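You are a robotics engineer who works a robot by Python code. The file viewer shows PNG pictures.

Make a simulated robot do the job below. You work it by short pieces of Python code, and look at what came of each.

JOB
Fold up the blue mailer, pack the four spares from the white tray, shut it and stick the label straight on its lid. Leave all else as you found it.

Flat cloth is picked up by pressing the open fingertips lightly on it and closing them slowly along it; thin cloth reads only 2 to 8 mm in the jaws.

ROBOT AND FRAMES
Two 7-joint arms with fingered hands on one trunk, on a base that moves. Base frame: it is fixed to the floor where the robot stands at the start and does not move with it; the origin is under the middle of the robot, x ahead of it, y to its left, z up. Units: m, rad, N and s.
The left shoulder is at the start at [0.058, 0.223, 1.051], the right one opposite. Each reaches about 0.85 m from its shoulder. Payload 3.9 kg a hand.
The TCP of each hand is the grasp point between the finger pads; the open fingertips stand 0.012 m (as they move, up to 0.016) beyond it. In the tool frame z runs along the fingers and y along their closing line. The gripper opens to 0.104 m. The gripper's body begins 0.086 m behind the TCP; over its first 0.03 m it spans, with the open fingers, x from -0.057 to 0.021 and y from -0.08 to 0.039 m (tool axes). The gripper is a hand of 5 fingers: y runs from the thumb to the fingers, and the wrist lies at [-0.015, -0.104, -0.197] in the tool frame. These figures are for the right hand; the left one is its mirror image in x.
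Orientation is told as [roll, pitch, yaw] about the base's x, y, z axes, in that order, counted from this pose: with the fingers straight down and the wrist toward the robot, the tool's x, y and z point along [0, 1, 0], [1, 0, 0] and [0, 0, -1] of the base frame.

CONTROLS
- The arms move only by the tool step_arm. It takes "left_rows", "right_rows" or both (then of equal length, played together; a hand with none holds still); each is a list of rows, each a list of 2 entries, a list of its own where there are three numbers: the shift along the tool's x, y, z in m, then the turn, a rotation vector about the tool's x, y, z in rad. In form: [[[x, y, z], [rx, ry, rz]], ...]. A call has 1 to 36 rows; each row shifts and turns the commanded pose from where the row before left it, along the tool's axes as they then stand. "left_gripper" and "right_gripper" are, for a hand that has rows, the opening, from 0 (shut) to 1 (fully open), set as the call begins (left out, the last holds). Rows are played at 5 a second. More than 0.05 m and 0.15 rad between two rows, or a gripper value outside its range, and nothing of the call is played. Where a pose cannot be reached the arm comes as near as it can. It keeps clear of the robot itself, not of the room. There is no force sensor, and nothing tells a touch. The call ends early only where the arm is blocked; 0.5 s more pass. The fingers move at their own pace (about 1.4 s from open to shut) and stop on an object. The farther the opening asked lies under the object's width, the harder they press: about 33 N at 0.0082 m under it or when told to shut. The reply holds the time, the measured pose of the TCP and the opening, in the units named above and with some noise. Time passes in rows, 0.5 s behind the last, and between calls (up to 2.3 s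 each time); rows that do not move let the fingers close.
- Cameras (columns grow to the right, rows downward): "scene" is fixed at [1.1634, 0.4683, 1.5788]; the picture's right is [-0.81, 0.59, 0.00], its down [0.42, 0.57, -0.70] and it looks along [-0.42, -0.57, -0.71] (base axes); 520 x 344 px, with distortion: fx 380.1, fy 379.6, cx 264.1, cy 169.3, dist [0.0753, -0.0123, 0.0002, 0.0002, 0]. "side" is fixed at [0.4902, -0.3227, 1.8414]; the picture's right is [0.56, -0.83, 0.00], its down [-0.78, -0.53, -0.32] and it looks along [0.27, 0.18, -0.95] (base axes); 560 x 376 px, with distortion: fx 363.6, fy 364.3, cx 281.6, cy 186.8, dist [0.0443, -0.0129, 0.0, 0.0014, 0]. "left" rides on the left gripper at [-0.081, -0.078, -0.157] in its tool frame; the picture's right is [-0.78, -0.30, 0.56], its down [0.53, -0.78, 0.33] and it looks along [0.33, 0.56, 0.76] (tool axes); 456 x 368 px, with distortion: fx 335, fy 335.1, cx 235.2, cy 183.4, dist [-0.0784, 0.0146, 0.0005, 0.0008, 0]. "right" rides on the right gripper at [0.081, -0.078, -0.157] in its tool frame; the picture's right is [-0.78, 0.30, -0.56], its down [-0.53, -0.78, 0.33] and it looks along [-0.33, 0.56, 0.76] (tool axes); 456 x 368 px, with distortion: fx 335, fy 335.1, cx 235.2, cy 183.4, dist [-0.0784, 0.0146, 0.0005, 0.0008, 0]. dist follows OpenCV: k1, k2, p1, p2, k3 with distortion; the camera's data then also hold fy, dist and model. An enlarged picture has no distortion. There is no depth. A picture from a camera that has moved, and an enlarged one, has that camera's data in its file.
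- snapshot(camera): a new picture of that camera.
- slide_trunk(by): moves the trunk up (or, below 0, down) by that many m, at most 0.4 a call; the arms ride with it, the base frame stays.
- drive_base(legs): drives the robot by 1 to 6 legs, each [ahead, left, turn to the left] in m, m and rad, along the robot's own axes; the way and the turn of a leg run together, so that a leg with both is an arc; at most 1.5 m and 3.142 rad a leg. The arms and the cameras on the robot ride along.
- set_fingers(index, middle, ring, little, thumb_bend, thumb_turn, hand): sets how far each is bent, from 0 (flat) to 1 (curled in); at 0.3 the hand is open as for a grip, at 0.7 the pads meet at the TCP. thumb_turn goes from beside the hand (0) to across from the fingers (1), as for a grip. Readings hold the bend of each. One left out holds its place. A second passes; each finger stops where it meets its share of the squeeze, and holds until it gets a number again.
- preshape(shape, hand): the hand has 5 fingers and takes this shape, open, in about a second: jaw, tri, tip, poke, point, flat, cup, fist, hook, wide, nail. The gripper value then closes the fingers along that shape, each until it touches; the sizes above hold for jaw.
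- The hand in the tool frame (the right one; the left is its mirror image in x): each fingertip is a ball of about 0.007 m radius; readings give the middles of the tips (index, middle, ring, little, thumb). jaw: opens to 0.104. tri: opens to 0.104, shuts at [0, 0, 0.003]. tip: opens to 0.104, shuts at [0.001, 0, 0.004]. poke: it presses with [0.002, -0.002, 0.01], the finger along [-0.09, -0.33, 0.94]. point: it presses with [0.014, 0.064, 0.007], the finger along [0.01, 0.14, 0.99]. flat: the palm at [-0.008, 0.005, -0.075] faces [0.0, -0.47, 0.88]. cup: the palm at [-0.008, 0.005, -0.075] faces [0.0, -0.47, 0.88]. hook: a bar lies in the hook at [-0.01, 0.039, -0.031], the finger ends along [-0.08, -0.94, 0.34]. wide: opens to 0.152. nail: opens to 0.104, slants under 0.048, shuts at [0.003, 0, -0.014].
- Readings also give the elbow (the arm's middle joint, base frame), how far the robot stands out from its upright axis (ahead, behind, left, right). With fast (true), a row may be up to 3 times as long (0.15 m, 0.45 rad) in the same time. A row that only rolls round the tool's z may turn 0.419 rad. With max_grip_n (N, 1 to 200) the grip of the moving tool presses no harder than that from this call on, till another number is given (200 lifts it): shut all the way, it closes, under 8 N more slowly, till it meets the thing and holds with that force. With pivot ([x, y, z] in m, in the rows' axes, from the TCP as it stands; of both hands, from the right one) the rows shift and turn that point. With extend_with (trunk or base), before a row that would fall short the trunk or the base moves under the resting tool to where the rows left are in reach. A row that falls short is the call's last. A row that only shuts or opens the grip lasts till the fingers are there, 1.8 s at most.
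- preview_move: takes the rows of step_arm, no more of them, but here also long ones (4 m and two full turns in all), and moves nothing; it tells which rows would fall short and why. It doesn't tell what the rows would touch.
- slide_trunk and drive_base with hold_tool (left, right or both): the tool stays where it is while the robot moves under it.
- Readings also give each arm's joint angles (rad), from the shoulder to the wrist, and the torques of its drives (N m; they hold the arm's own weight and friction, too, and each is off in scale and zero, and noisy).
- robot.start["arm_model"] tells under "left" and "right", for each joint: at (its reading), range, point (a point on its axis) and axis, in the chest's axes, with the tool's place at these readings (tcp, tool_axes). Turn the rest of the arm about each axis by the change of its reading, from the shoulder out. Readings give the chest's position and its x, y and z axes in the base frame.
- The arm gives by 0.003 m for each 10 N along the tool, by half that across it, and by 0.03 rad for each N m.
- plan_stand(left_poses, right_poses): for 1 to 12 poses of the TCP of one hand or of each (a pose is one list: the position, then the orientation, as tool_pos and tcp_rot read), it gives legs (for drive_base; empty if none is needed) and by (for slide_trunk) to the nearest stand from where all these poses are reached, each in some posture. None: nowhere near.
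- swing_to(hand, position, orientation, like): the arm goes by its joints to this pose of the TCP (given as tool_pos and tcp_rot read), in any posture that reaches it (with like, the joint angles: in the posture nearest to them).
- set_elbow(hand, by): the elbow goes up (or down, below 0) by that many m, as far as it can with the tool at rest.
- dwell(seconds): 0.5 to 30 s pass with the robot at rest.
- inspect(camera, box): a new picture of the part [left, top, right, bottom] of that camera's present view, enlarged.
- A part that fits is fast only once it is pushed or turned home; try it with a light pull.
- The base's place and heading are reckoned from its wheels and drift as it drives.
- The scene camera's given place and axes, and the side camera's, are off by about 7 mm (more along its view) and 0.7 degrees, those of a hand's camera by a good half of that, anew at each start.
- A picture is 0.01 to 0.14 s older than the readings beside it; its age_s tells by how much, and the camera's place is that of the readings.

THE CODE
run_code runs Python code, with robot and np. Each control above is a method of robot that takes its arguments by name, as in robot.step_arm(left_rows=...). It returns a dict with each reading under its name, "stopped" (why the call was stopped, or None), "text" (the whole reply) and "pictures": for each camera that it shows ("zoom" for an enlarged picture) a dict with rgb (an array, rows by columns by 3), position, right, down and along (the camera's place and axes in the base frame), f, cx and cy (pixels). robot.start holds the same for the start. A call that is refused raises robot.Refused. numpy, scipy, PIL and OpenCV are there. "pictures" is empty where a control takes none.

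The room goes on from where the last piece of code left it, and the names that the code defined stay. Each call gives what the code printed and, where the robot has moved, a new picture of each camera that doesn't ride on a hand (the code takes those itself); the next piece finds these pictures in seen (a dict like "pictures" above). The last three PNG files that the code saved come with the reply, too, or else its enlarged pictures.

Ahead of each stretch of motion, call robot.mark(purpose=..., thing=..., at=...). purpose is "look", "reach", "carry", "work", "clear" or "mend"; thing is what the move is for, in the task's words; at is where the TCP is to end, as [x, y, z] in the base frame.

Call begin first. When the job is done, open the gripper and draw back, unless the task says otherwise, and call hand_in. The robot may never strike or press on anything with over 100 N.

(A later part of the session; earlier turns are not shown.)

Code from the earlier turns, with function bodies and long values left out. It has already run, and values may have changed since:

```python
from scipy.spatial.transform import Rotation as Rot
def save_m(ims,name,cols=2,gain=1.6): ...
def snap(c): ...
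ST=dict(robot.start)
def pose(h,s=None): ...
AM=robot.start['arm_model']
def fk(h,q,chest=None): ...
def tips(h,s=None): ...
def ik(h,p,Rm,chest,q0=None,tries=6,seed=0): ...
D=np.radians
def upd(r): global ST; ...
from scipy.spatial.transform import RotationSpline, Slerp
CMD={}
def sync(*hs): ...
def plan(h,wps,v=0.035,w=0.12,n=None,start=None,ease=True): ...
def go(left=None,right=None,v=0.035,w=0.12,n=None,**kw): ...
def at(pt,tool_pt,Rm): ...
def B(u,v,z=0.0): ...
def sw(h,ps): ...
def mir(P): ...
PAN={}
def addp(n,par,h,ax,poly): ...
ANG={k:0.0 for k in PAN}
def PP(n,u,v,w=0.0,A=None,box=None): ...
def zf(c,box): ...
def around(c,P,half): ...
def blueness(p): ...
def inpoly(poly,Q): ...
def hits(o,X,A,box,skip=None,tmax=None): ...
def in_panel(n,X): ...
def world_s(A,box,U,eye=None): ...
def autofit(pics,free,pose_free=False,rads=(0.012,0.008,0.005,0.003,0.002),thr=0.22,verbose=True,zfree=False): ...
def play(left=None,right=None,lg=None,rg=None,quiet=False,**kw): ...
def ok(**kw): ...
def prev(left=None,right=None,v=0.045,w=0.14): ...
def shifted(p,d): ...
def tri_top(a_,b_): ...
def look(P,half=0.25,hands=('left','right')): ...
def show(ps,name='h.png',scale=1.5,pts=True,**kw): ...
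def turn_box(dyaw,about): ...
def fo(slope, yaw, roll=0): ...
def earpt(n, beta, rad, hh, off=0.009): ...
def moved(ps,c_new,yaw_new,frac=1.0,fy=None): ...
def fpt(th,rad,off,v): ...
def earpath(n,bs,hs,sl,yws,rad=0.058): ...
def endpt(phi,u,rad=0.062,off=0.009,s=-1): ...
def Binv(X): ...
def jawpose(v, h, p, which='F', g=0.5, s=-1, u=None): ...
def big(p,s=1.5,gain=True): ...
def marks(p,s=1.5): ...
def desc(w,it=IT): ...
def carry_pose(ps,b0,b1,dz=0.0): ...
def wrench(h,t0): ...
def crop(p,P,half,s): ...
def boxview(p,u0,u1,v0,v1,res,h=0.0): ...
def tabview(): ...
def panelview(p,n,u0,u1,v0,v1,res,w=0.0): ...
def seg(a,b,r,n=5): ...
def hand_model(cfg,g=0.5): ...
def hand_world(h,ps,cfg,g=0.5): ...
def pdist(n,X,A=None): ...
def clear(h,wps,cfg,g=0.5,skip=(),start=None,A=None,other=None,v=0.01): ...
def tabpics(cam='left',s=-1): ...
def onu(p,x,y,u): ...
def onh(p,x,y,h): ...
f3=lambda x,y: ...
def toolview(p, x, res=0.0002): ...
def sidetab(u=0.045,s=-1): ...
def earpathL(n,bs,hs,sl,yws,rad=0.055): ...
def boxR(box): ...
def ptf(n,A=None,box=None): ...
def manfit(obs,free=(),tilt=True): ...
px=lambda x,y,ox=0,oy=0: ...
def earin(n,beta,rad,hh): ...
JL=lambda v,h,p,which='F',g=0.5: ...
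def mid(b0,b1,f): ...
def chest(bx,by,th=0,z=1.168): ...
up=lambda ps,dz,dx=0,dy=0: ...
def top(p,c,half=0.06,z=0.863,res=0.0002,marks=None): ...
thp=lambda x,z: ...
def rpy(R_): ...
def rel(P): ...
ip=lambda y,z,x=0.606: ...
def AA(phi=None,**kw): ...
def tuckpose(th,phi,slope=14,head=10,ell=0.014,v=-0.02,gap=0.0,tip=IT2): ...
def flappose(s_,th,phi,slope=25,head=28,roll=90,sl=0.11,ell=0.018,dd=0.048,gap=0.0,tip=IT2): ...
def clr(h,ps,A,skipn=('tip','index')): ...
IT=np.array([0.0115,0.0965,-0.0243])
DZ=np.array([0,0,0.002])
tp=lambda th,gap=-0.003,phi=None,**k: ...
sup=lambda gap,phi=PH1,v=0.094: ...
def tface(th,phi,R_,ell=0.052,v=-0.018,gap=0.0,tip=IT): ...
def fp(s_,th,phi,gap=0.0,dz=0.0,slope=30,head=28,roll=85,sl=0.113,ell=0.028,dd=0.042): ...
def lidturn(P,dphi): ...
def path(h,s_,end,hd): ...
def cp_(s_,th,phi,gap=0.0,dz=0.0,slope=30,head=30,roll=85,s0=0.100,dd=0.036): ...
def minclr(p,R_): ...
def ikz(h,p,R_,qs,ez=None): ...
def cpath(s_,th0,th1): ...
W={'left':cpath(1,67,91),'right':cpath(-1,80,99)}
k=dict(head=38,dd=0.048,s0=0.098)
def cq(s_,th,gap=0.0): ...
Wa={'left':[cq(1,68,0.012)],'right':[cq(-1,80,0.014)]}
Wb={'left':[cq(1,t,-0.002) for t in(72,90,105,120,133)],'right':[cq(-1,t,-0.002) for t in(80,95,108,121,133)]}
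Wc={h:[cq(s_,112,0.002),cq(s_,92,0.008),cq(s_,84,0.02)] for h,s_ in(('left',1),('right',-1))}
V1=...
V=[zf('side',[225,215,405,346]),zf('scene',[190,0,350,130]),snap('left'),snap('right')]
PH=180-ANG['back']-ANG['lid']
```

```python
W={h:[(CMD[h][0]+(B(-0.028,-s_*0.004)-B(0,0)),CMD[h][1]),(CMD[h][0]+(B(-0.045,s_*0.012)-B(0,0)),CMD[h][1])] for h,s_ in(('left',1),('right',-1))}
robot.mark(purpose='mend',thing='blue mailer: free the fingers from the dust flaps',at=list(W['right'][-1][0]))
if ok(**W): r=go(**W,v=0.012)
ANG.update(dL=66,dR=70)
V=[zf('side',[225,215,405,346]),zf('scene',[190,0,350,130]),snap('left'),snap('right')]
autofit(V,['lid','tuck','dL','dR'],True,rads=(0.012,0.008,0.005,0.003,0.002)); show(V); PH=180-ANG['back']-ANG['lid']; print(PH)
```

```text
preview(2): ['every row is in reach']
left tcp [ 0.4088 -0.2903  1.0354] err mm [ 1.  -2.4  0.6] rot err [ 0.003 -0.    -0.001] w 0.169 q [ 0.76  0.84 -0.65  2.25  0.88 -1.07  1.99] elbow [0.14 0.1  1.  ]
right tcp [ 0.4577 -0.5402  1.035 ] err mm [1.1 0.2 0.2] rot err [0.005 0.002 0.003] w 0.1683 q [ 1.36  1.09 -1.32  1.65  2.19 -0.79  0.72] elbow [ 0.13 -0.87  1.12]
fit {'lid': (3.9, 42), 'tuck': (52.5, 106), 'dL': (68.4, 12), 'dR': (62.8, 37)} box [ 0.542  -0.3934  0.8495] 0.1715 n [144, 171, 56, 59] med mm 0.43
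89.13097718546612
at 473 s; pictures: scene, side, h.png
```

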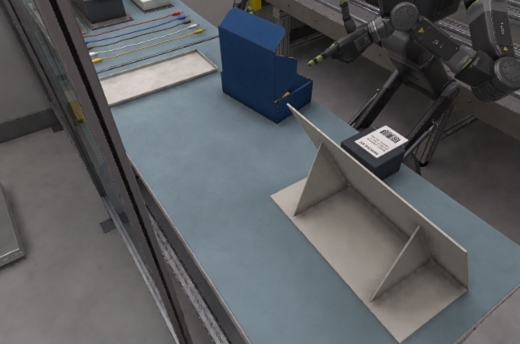

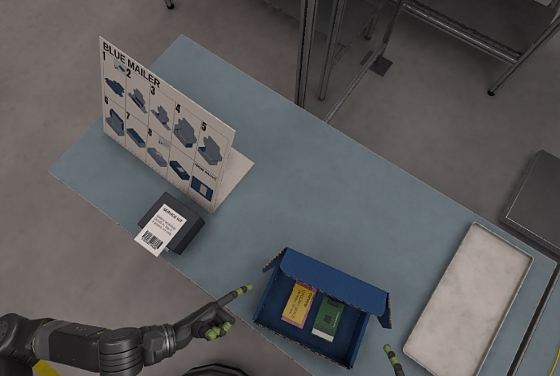

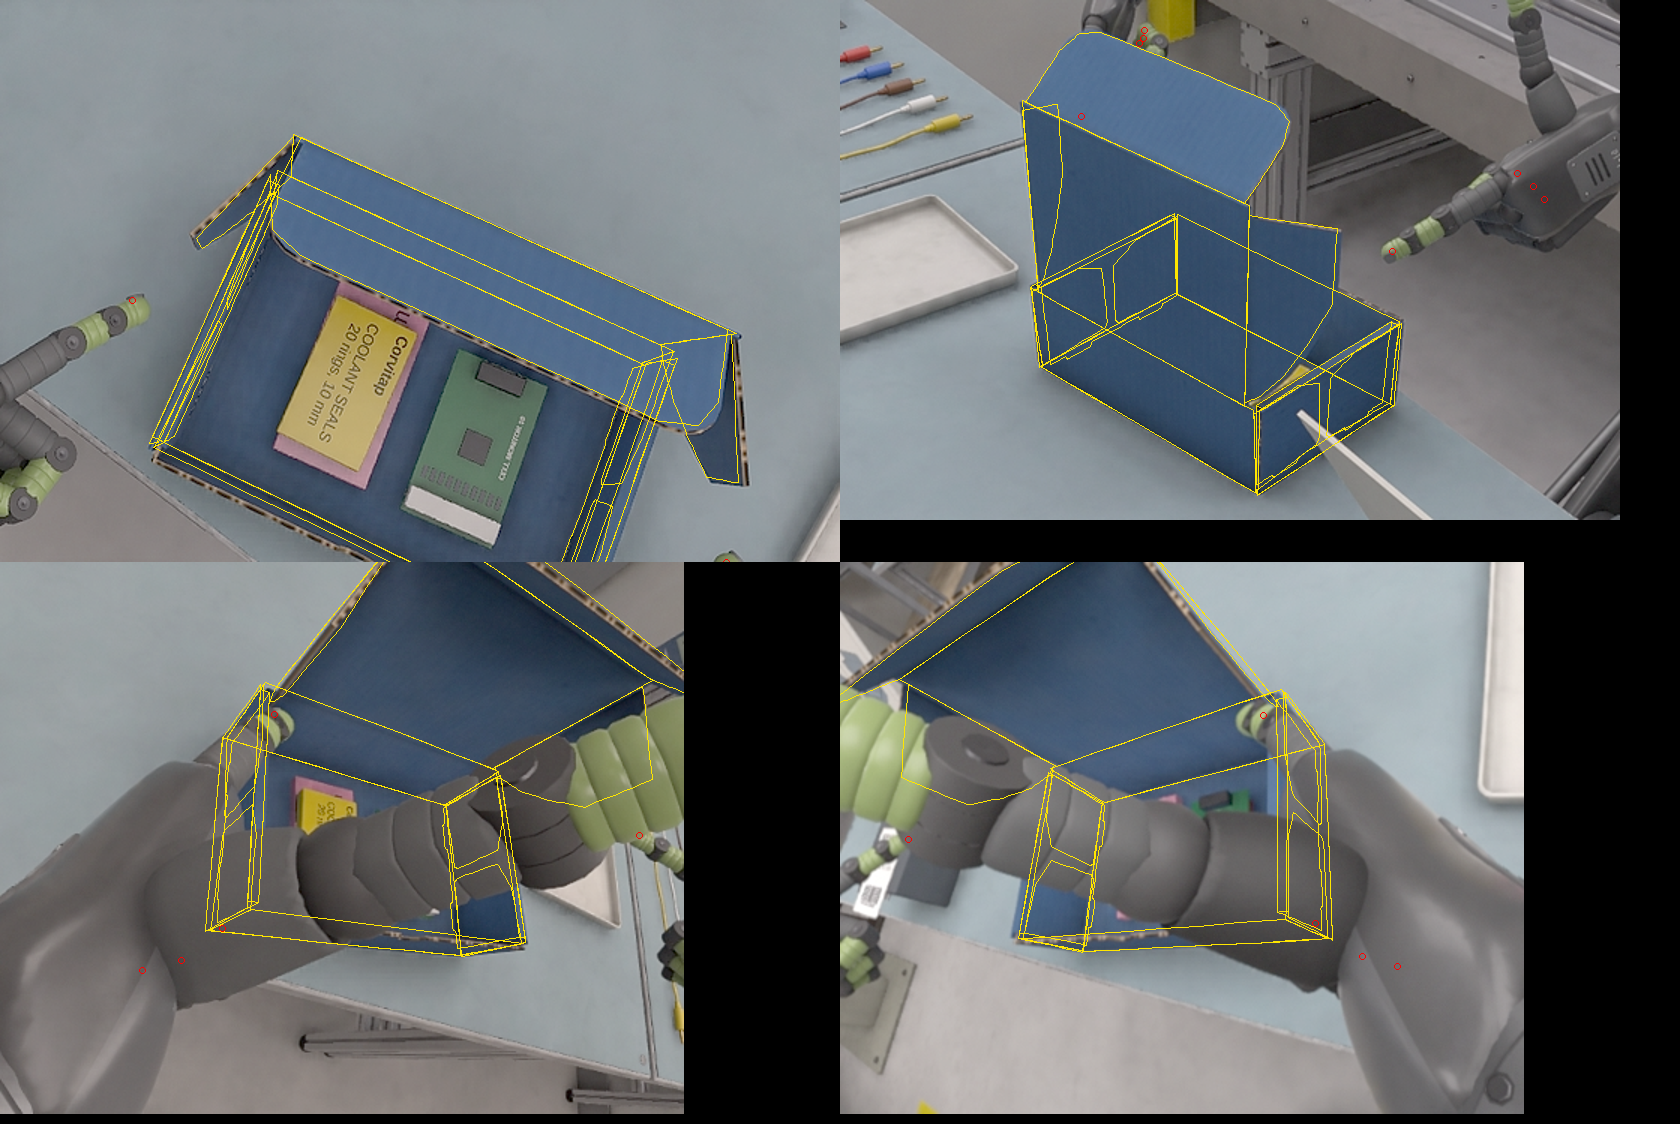

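```python
import inspect as _i
V=[zf('side',[225,215,405,346]),zf('scene',[190,0,350,130]),snap('left'),snap('right')]
show(V)
a=zf('side',None); b=zf('scene',None)
save_m([big(a,2),big(b,2)],'a.png',2,1)
```

```text
at 473 s; pictures: h.png
```

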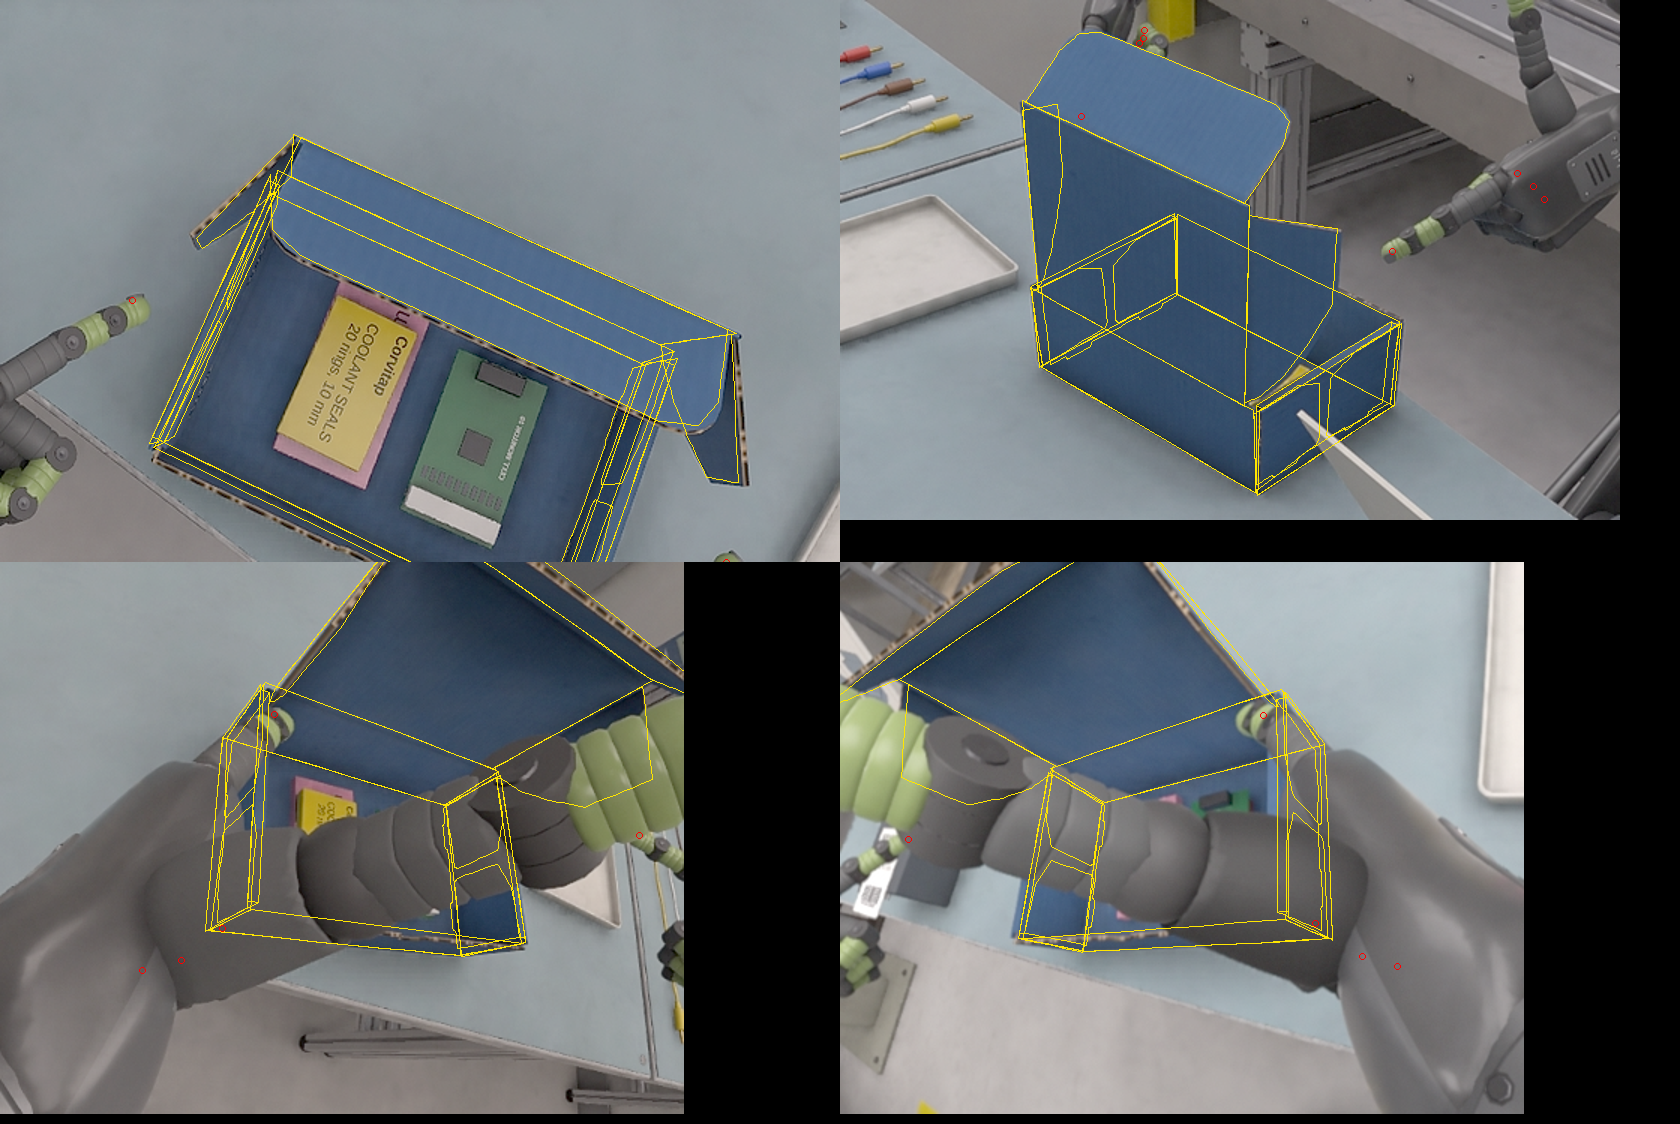

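View /workdir/runs/start0/a.png

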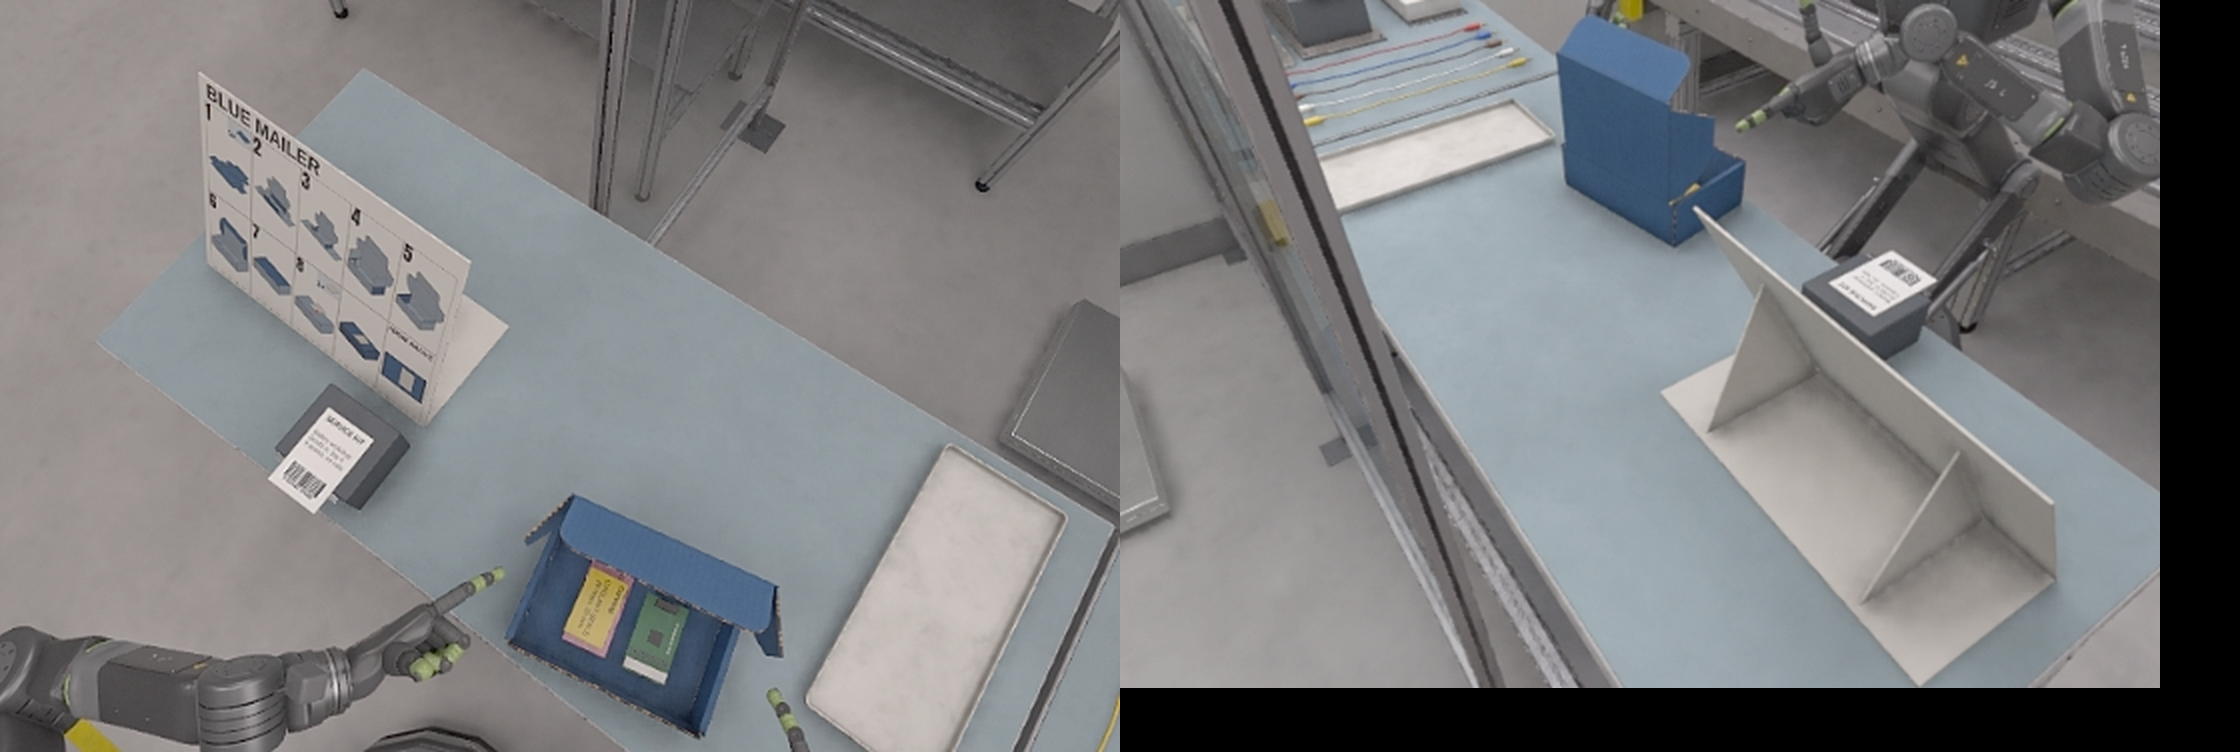

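```python
def lidpt(s,n,v,A): return PP('lid',0.1555+s,v,n,A)
print('sign check',Binv(lidpt(0.1,0.03,0.05,ANG)), Binv(PP('tuck',0.31+0.035,0.07,-0.009,ANG)))
def JT(h,g):
    y=0.007+0.052*g; sx=1 if h=='right' else -1
    return np.array([sx*0.006,y,0.008]),np.array([0,-y-0.001,0.007])
def Amod(phi,th=95):
    k=np.clip((89-phi)/36,0,1)
    A=dict(ANG); A['back']=87+2.5*np.clip((89-phi)/25,0,1); A['lid']=180-A['back']-phi; A['tuck']=52.5+11.5*k; A['dL']=A['dR']=th
    return A
def cg(h,phi,beta,g=0.66,ell=0.036,s0=0.118,n0=0.036,vt=0.120,gap=0.0,dv=0.0,A=None,tp=None):
    s_=1 if h=='left' else -1; A=A or Amod(phi); It,Tt=tp or JT(h,g); L=np.linalg.norm(It-Tt)
    T=lidpt(s0,n0,s_*vt,A); ev=B(0,1,0)-B(0,0,0)
    I0=PP('tuck',0.31+ell,s_*vt,-0.002-0.0075-gap,A); d=np.linalg.norm(I0-T); I=I0-s_*ev*np.sqrt(L*L-d*d)
    a=(I-T)/L; en=(lidpt(0,1,0,A)-lidpt(0,0,0,A))
    e1=-s_*ev-a*(a@(-s_*ev)); e1/=np.linalg.norm(e1); e2=np.cross(a,e1); e2*=np.sign(e2@(-en))
    z=np.cos(D(beta))*e1+np.sin(D(beta))*e2
    at_=(It-Tt)/L; zt=np.array([0,0,1.]); zt=zt-at_*(at_@zt); zt/=np.linalg.norm(zt)
    Rm=np.c_[a,z,np.cross(a,z)]@np.c_[at_,zt,np.cross(at_,zt)].T
    return at(T+DZ+s_*ev*dv,Tt,Rm)
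print([k for k in ST if 'chest' in k])
print(np.round(AM['left']['range'],2).tolist(),np.round(AM['right']['range'],2).tolist())
for h in('left','right'):
    for phi in(89,60,30):
        for beta in(0,20,40,60):
            ps=cg(h,phi,beta); X,rr,Nn=hand_world(h,ps,'jaw',0.66); A=Amod(phi); out={}
            for n in PAN:
                d=pdist(n,X,A)-rr-0.001; j=d.argmin()
                if d[j]<0.012: out[n]=(round(float(d[j]),3),str(Nn[j]))
            q,e,m,el=ik(h,ps[0],ps[1],None,q0=ST[h+'_joint angles'],tries=1)
            print(h,phi,beta,'sw %.2f'%sw(h,ps),'err %.3f m %.2f'%(e,m),q.round(2),'elb',el.round(2),out)
```

```text
sign check [0.05149048 0.05       0.17592866] [0.0579565  0.07       0.25899378]
['chest position', 'chest axes']
[[-1.15, 2.97], [-0.4, 2.57], [-2.57, 2.57], [0.03, 2.51], [-2.86, 2.86], [-2.01, 2.01], [-3.0, 3.0]] [[-1.15, 2.97], [-0.4, 2.57], [-2.57, 2.57], [0.03, 2.51], [-2.86, 2.86], [-2.01, 2.01], [-3.0, 3.0]]
left 89 0 sw 0.59 err 0.000 m 0.86 [ 1.43  0.55 -1.32  0.89 -0.22  1.02  1.82] elb [0.26 0.02 1.11] {'tuck': (0.004, 'fing'), 'dL': (0.004, 'thumb')}
left 89 20 sw 0.52 err 0.000 m 1.16 [ 1.42  0.75 -1.38  1.36 -0.21  0.47  1.66] elb [0.23 0.07 1.11] {'tuck': (0.003, 'fing'), 'dL': (0.004, 'thumb')}
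left 89 40 sw 0.45 err 0.000 m 0.85 [ 0.98  0.67 -0.78  1.66  1.36 -0.33 -0.44] elb [0.2  0.06 1.01] {'tuck': (0.002, 'fing'), 'dL': (0.004, 'thumb')}
left 89 60 sw 0.41 err 0.000 m 0.67 [ 0.87  0.61 -0.78  1.84  0.05 -0.41  0.52] elb [0.19 0.04 0.98] {'tuck': (0.002, 'fing'), 'dL': (0.003, 'thumb')}
left 60 0 sw 0.49 err 0.000 m 1.01 [ 1.22  0.79 -1.16  1.51 -0.49  0.69  1.46] elb [0.21 0.08 1.07] {'tuck': (0.004, 'fing'), 'dL': (0.004, 'thumb')}
left 60 20 sw 0.43 err 0.000 m 0.75 [ 1.01  0.85 -1.05  1.76 -0.43  0.29  1.12] elb [0.17 0.1  1.04] {'tuck': (0.004, 'fing'), 'dL': (0.004, 'thumb')}
left 60 40 sw 0.40 err 0.000 m 0.61 [ 0.65  0.72 -0.75  1.9  -0.27  0.06  0.51] elb [0.14 0.07 0.96] {'tuck': (0.003, 'fing'), 'dL': (0.003, 'thumb')}
left 60 60 sw 0.40 err 0.000 m 0.62 [ 0.81  0.75 -1.17  1.9  -1.59 -0.59  1.61] elb [0.16 0.07 0.98] {'tuck': (0.003, 'fing'), 'dL': (0.003, 'thumb')}
left 30 0 sw 0.43 err 0.000 m 0.76 [ 0.84  0.82 -0.95  1.75 -0.67  0.55  0.9 ] elb [0.15 0.09 1.  ] {'tuck': (0.004, 'fing'), 'dL': (0.003, 'thumb')}
left 30 20 sw 0.42 err 0.000 m 0.72 [ 0.52  0.71 -0.71  1.8  -0.48  0.47  0.33] elb [0.11 0.07 0.94] {'tuck': (0.004, 'fing'), 'dL': (0.003, 'thumb')}
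left 30 40 sw 0.44 err 0.000 m 0.79 [ 1.07  0.8  -1.7   1.71 -2.07 -0.92  1.9 ] elb [0.18 0.08 1.03] {'tuck': (0.003, 'fing'), 'dL': (0.003, 'thumb')}
left 30 60 sw 0.49 err 0.000 m 0.73 [ 0.93  0.63 -1.63  1.5  -2.13 -1.22  1.69] elb [0.19 0.04 0.98] {'front': (0.008, 'thumb'), 'tuck': (0.002, 'fing'), 'feL': (0.008, 'thumb'), 'outL': (0.005, 'thumb'), 'brL': (0.005, 'thumb'), 'inL': (0.012, 'thumb'), 'dL': (0.003, 'thumb')}
right 89 0 sw 0.71 err 0.051 m 0.09 [ 1.5   0.2  -0.65  0.13  2.23 -1.72 -1.37] elb [ 0.29 -0.64  1.14] {'tuck': (0.004, 'fing'), 'dR': (0.004, 'thumb')}
right 89 20 sw 0.64 err 0.005 m 0.11 [ 1.49  0.21 -0.44  0.14  2.04 -1.57 -1.55] elb [ 0.29 -0.64  1.14] {'tuck': (0.003, 'fing'), 'dR': (0.004, 'thumb')}
right 89 40 sw 0.57 err 0.000 m 0.70 [ 1.04  0.3  -0.18  1.02  1.79 -1.19 -1.33] elb [ 0.24 -0.68  1.01] {'tuck': (0.002, 'fing'), 'dR': (0.004, 'thumb')}
right 89 60 sw 0.51 err 0.000 m 1.12 [ 1.23  0.77 -1.17  1.39 -0.05  0.35  0.99] elb [ 0.2  -0.8   1.08] {'tuck': (0.002, 'fing'), 'dR': (0.003, 'thumb')}
right 60 0 sw 0.61 err 0.000 m 0.27 [ 1.24  0.33 -0.45  0.61  2.09 -1.73 -1.74] elb [ 0.26 -0.68  1.06] {'tuck': (0.004, 'fing'), 'dR': (0.004, 'thumb')}
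right 60 20 sw 0.56 err 0.000 m 0.56 [ 0.9   0.36 -0.17  1.1   2.01 -1.45 -1.75] elb [ 0.21 -0.7   0.98] {'tuck': (0.004, 'fing'), 'dR': (0.004, 'thumb')}
right 60 40 sw 0.51 err 0.000 m 1.14 [ 0.89  0.75 -0.81  1.37 -0.25  0.85  0.73] elb [ 0.16 -0.8   1.01] {'tuck': (0.003, 'fing'), 'dR': (0.003, 'thumb')}
right 60 60 sw 0.49 err 0.000 m 1.01 [ 0.77  0.77 -0.88  1.5   0.25  0.71  0.02] elb [ 0.14 -0.8   0.99] {'tuck': (0.003, 'fing'), 'dR': (0.003, 'thumb')}
right 30 0 sw 0.56 err 0.000 m 0.39 [ 0.84  0.45 -0.31  1.09  2.11 -1.61 -2.21] elb [ 0.19 -0.72  0.97] {'tuck': (0.004, 'fing'), 'dR': (0.003, 'thumb')}
right 30 20 sw 0.54 err 0.000 m 0.77 [ 0.93  0.76 -1.01  1.19 -0.18  1.24  0.28] elb [ 0.16 -0.8   1.01] {'tuck': (0.004, 'fing'), 'dR': (0.003, 'thumb')}
right 30 40 sw 0.54 err 0.000 m 0.75 [ 0.72  0.67 -0.85  1.19 -0.05  1.26 -0.07] elb [ 0.14 -0.77  0.96] {'tuck': (0.003, 'fing'), 'dR': (0.003, 'thumb')}
right 30 60 sw 0.56 err 0.000 m 0.60 [ 0.62  0.5  -0.72  1.06  0.03  1.41 -0.37] elb [ 0.14 -0.73  0.92] {'front': (0.008, 'thumb'), 'tuck': (0.002, 'fing'), 'feR': (0.008, 'thumb'), 'outR': (0.005, 'thumb'), 'brR': (0.005, 'thumb'), 'inR': (0.012, 'thumb'), 'dR': (0.003, 'thumb')}
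at 473 s; pictures: none, as the robot has not moved
```

```python
BETA={'left':lambda p:np.interp(p,[30,89],[5,15]),'right':lambda p:np.interp(p,[30,89],[20,42])}
def track(h,seq,q0=None,wt=None):
    q=np.array(q0 if q0 is not None else ST[h+'_joint angles'],float); out=[]
    for p,Rm in seq:
        for it in range(6):
            a,b,pts,axs=fk(h,q); e=np.r_[p-a,Rot.from_matrix(Rm@b.T).as_rotvec()]
            J=np.r_[np.array([np.cross(x,a-y) for x,y in zip(axs,pts)]).T,axs.T]
            W=np.diag([1,1,1,1,3,3,3.]); q=q+W@J.T@np.linalg.solve(J@W@J.T+1e-5*np.eye(6),e)
        out.append(np.r_[q,pts[3]])
    return np.array(out)
sync()
WP={}
for h in('left','right'):
    pre=cg(h,89,BETA[h](89),gap=0.008,dv=0.040); con=cg(h,89,BETA[h](89),gap=0.006)
    mid=(0.5*(CMD[h][0]+pre[0])+(B(0,1,0)-B(0,0,0))*(0.02 if h=='left' else -0.02),Slerp([0,1],Rot.from_matrix([CMD[h][1],pre[1]]))(0.6).as_matrix())
    WP[h]=[mid,pre]
    print(h,'rot',np.degrees(Rot.from_matrix(CMD[h][1].T@pre[1]).magnitude()),'pre',pre[0].round(3),Binv(pre[0]).round(3))
    print(clear(h,WP[h],'jaw',g=0.66), clear(h,WP[h][:1],'jaw',g=1.0))
    seq=plan(h,WP[h]+[con],0.03,0.12)+[cg(h,p,BETA[h](p)) for p in np.arange(89,29,-5)]
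    T=track(h,seq); print(T[::3].round(2))
    print(prev(**{h:WP[h]+[con]+[cg(h,p,BETA[h](p)) for p in(80,70,60,50,40,30)]})['text'][:600])
```

```text
left rot 95.51246457560708 pre [ 0.571 -0.238  1.085] [0.055 0.148 0.236]
{} {'dL': ('0.0056', 'fing', '12')}
[[ 0.76  0.85 -0.65  2.25  0.87 -1.03  1.94  0.14  0.1   1.  ]
 [ 0.72  0.93 -0.65  2.17  0.88 -0.74  1.6   0.12  0.12  1.01]
 [ 0.75  0.96 -0.7   2.02  1.09 -0.45  1.08  0.12  0.13  1.02]
 [ 0.84  0.92 -0.75  1.81  1.83 -0.32  0.03  0.14  0.12  1.02]
 [ 0.89  0.7  -0.6   1.48  2.21 -0.62 -0.76  0.18  0.07  1.  ]
 [ 0.99  0.55 -0.59  1.26  2.22 -0.8  -1.05  0.22  0.02  1.01]
 [ 1.02  0.55 -0.64  1.34  2.08 -0.81 -1.05  0.22  0.02  1.01]
 [ 0.9   0.62 -0.62  1.55  2.06 -0.74 -1.26  0.19  0.04  0.99]
 [ 0.77  0.66 -0.61  1.71  2.03 -0.68 -1.52  0.17  0.05  0.97]
 [ 0.64  0.66 -0.59  1.77  2.08 -0.66 -1.87  0.14  0.06  0.95]]
preview(23): ['every row is in reach']
every row is in reach
left fingertips at the last pose, as now bent (base frame): [[0.394, -0.368, 1.027], [0.427, -0.266, 1.003], [0.434, -0.258, 1.014], [0.437, -0.252, 1.025], [0.354, -0.242, 0.901]]
right rot 101.64474908715384 pre [ 0.618 -0.53   1.086] [ 0.051 -0.147  0.236]
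{} {}
[[ 1.35  1.1  -1.31  1.64  2.2  -0.77  0.66  0.13 -0.86  1.12]
 [ 1.32  1.09 -1.27  1.61  2.26 -0.66  0.29  0.13 -0.86  1.12]
 [ 1.27  1.04 -1.2   1.53  2.4  -0.58 -0.19  0.14 -0.86  1.11]
 [ 1.2   0.96 -1.1   1.41  2.59 -0.6  -0.72  0.15 -0.84  1.09]
 [ 1.2   0.78 -1.01  1.15  2.7  -0.74 -1.2   0.19 -0.8   1.07]
 [ 1.22  0.63 -0.94  0.95  2.76 -0.9  -1.63  0.22 -0.76  1.07]
 [ 1.25  0.62 -0.98  1.06  2.62 -0.82 -1.61  0.23 -0.76  1.07]
 [ 1.11  0.7  -0.92  1.2   2.75 -0.88 -1.94  0.2  -0.78  1.05]
 [ 1.    0.74 -0.88  1.28  2.82 -0.98 -2.26  0.18 -0.79  1.03]
 [ 0.91  0.75 -0.87  1.27  2.85 -1.11 -2.55  0.16 -0.79  1.01]]
preview(23): ['every row is in reach']
every row is in reach
right fingertips at the last pose, as now bent (base frame): [[0.406, -0.465, 1.02], [0.465, -0.553, 0.99], [0.472, -0.562, 1.002], [0.474, -0.567, 1.013], [0.418, -0.575, 0.874]]
at 473 s; pictures: scene, side
```

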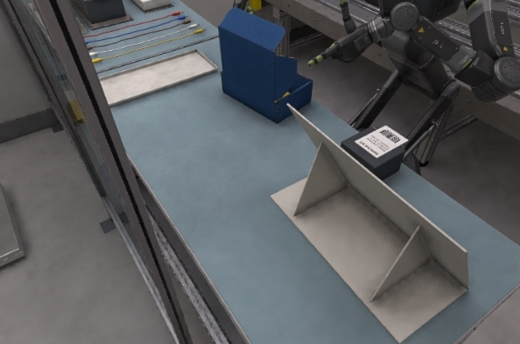

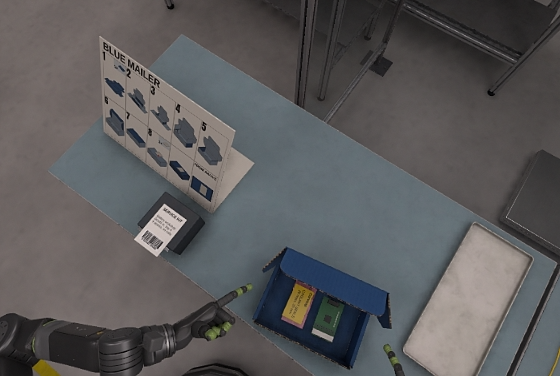

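```python
robot.mark(purpose='reach',thing='lid of the blue mailer (dust flaps and tuck)',at=WP['left'][-1][0].tolist())
upd(robot.preshape(shape='jaw',hand='left')); upd(robot.preshape(shape='jaw',hand='right')); sync()
if ok(left=WP['left'],right=WP['right']):
    r=go(left=WP['left'],right=WP['right'],v=0.03,w=0.13,lg=0.66,rg=0.66)
for h in('left','right'):
    p,Rm=pose(h); print(h,((tips(h)-p)@Rm).round(4).tolist())
V=[zf('side',[225,200,425,346]),zf('scene',[190,0,350,130]),snap('left'),snap('right')]
show(V)
```

```text
preview(15): ['every row is in reach']
left tcp [ 0.5716 -0.2374  1.0851] err mm [0.4 1.  0. ] rot err [ 0.     0.002 -0.002] w 0.0699 q [ 0.9   0.52 -0.41  1.27  2.14 -0.9  -1.02] elbow [0.2  0.02 0.99]
right tcp [ 0.6161 -0.5306  1.0875] err mm [-1.8 -0.7  1.8] rot err [-0.005 -0.004 -0.003] w 0.0686 q [ 1.1   0.54 -0.58  0.96  2.38 -0.97 -1.46] elbow [ 0.22 -0.74  1.04]
left [[-0.0062, 0.0423, 0.0042], [0.0107, 0.0421, 0.004], [0.0278, 0.0416, 0.0001], [0.042, 0.0422, -0.013], [0.0002, -0.0421, 0.0033]]
right [[0.0065, 0.0411, 0.0044], [-0.0114, 0.0421, 0.0038], [-0.0264, 0.0421, 0.0002], [-0.0427, 0.0432, -0.0132], [0.0004, -0.0419, 0.0029]]
at 479 s; pictures: scene, side, h.png
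```

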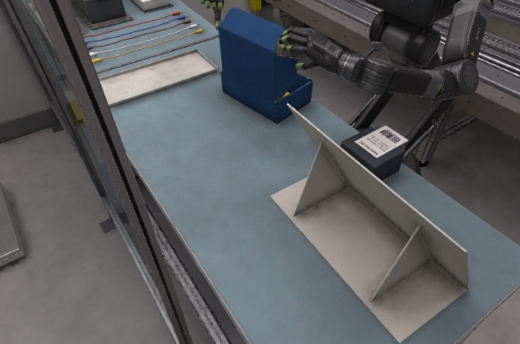

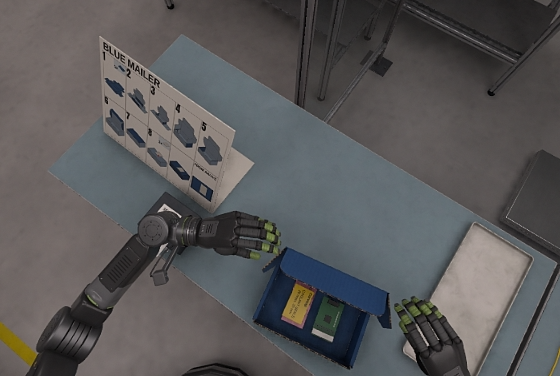

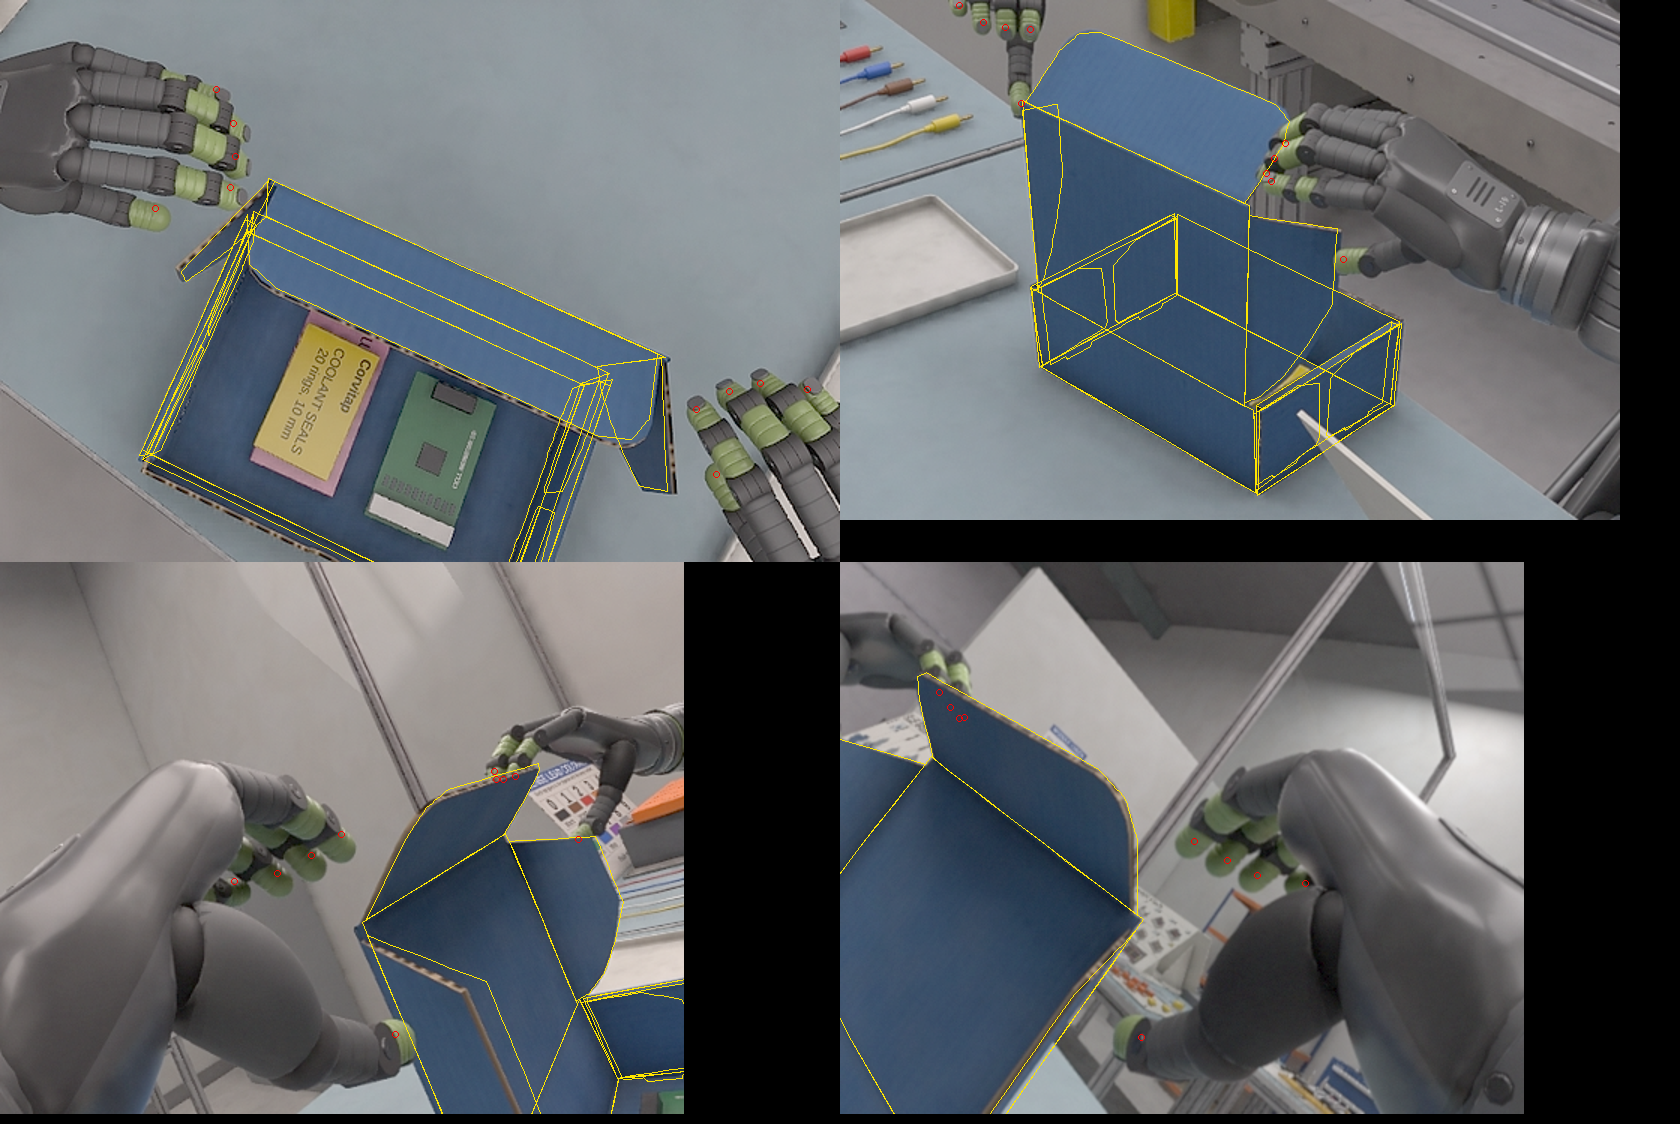

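```python
def JT(h,g):
    sx=1 if h=='right' else -1; y=0.007+0.053*g
    return np.array([sx*0.0063,y,0.0043]),np.array([0,-y,0.0031])
VT={'left':0.120,'right':0.118}
def CG(h,phi,**kw): return cg(h,phi,BETA[h](phi),vt=VT[h],**kw)
tl0=np.array(ST['left_joint torques']); t0=np.array(ST['right_joint torques'])
W={h:[CG(h,89,gap=0.003)] for h in('left','right')}
robot.mark(purpose='work',thing='dust flaps of the blue mailer',at=W['left'][-1][0].tolist())
if ok(**W): r=go(**W,v=0.008)
V=[zf('side',[225,200,425,346]),zf('scene',[190,0,350,130]),snap('left'),snap('right')]
old=dict(ANG); ANG.update(dL=93,dR=93)
autofit(V,['lid','tuck','dL','dR'])
show(V)
```

```text
preview(2): ['every row is in reach']
left tcp [ 0.5786 -0.2846  1.0805] err mm [ 0.2  0.6 -0.8] rot err [-0.003  0.002  0.004] w 0.0691 q [ 1.    0.48 -0.54  1.26  2.05 -0.85 -0.98] elbow [0.22 0.01 1.01]
right tcp [ 0.6099 -0.4823  1.0844] err mm [-0.4 -0.5  2.4] rot err [-0.003 -0.005 -0.007] w 0.0684 q [ 1.09  0.51 -0.64  1.09  2.28 -0.88 -1.43] elbow [ 0.22 -0.74  1.04]
fit {'lid': (3.5, 33), 'tuck': (56.3, 105), 'dL': (93.2, 16), 'dR': (90.3, 42)} box [ 0.542  -0.3934  0.8495] 0.1715 n [88, 163, 63, 44] med mm 0.38
at 481 s; pictures: scene, side, h.png
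```

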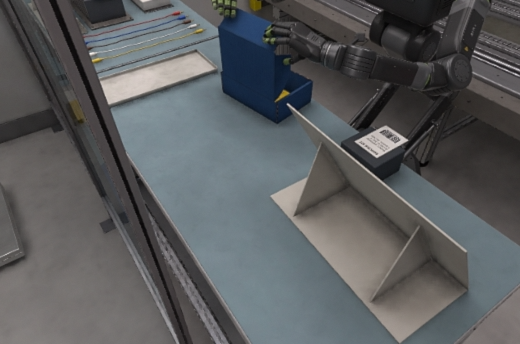

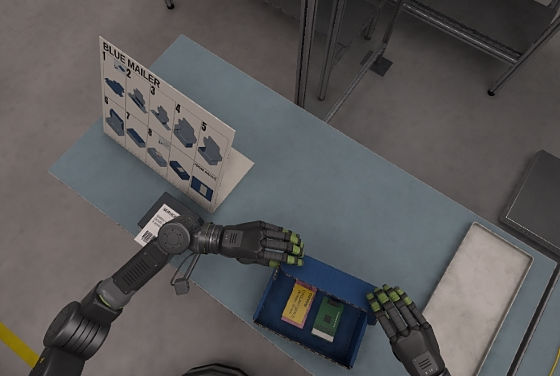

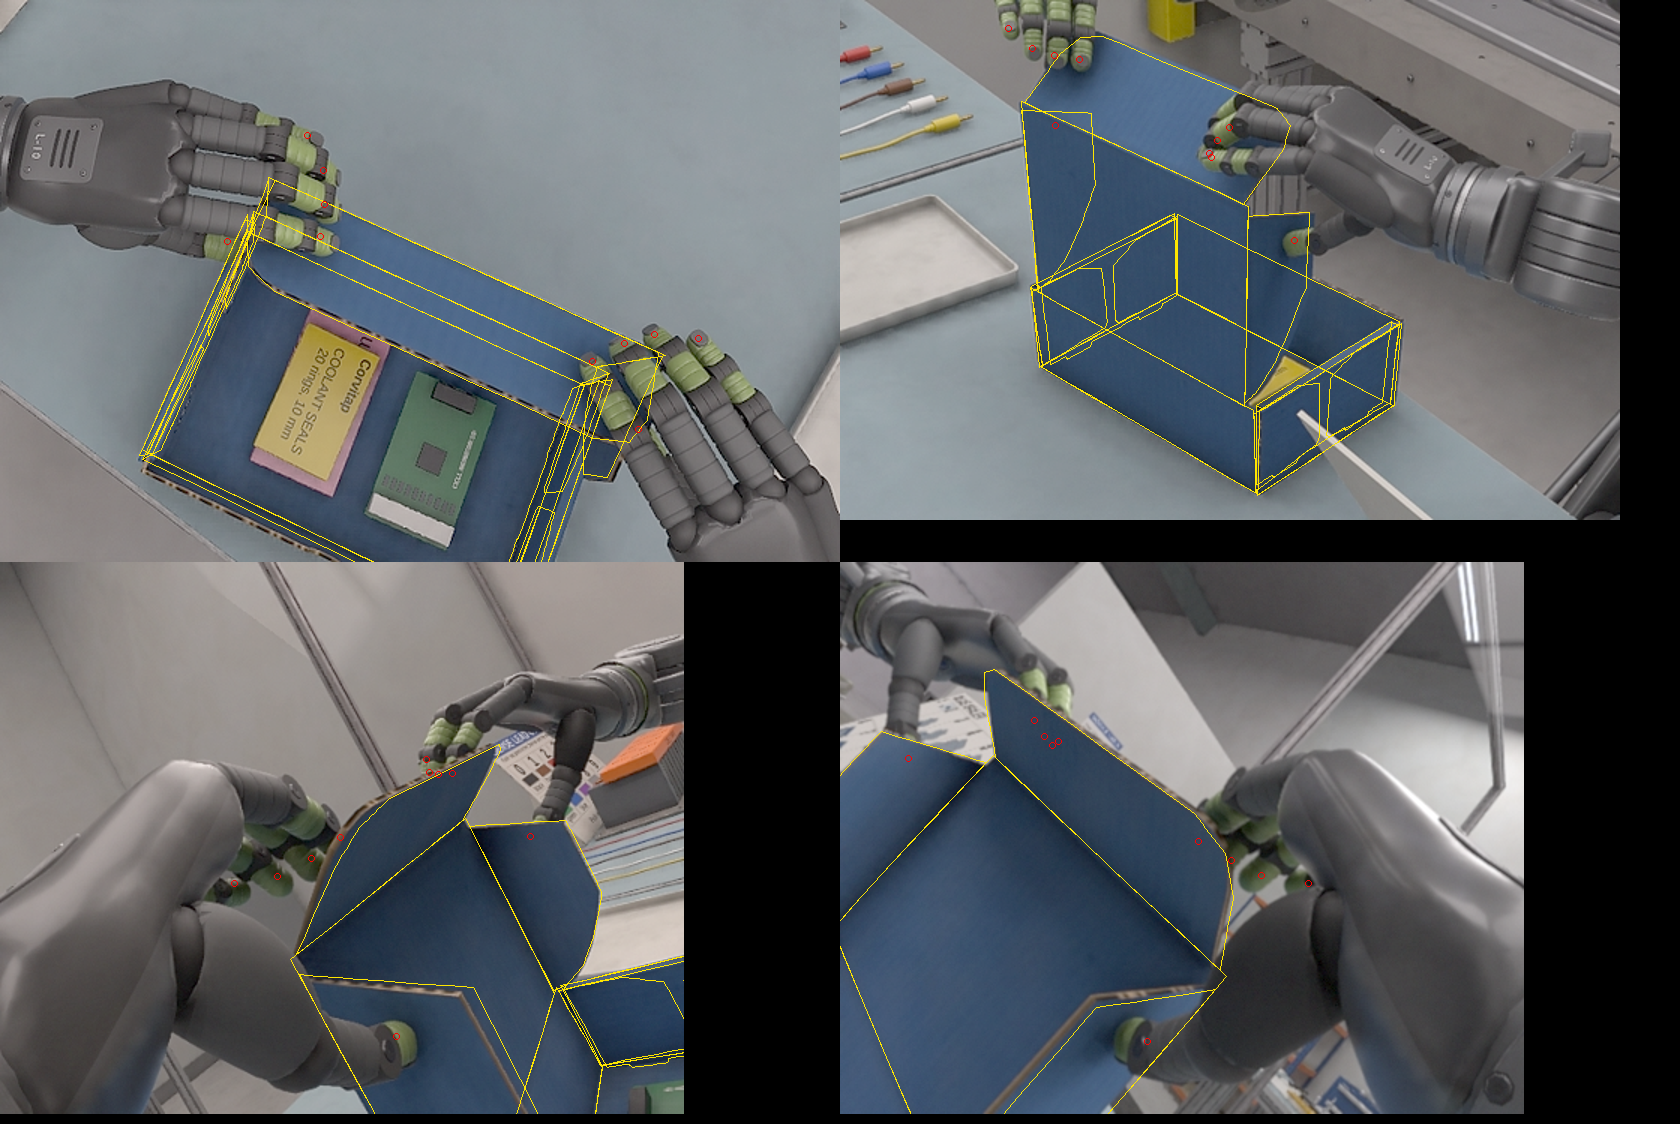

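```python
VT={'left':0.119,'right':0.1155}
def Amod(phi,th=95):
    k=np.clip((89-phi)/36,0,1)
    A=dict(ANG); A['back']=87+2.5*np.clip((89-phi)/25,0,1); A['lid']=180-A['back']-phi; A['tuck']=52.5+10*k; A['dL']=A['dR']=th
    return A
phs=[88,86,83,80,77,74,71,68,65,62,59,57,56]
S={h:[CG(h,p,gap=0.002) for p in phs] for h in('left','right')}
robot.mark(purpose='work',thing='lid of the blue mailer',at=S['left'][-1][0].tolist())
if ok(left=S['left'][1::3],right=S['right'][1::3]): r=play(**S)
V=[zf('side',[225,200,425,346]),zf('scene',[190,0,350,130]),snap('left'),snap('right')]
ANG.update(Amod(56)); ANG['tuck']=65
autofit(V,['back','lid','tuck','dL','dR'],pose_free=True); print('phi',180-ANG['back']-ANG['lid'])
show(V)
```

```text
preview(6): ['every row is in reach']
left tcp [ 0.4975 -0.3038  1.0375] err mm [ 0.1  0.7 -0.6] rot err [-0.004  0.006  0.001] w 0.0598 q [ 0.71  0.55 -0.46  1.65  1.97 -0.8  -1.48] elbow [0.17 0.02 0.95]
right tcp [ 0.528  -0.4911  1.0405] err mm [ 0.1 -1.6  2.7] rot err [-0.003  0.003 -0.003] w 0.0693 q [ 0.79  0.52 -0.41  1.26  2.38 -1.14 -2.05] elbow [ 0.17 -0.74  0.96]
fit {'back': (91.6, 30), 'lid': (33.2, 67), 'tuck': (61.4, 46), 'dL': (105.4, 16), 'dR': (113.8, 21)} box [ 0.5422 -0.3936  0.8495] 0.1741 n [67, 160, 64, 42] med mm 0.55
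phi 55.217483803001045
at 484 s; pictures: scene, side, h.png
```

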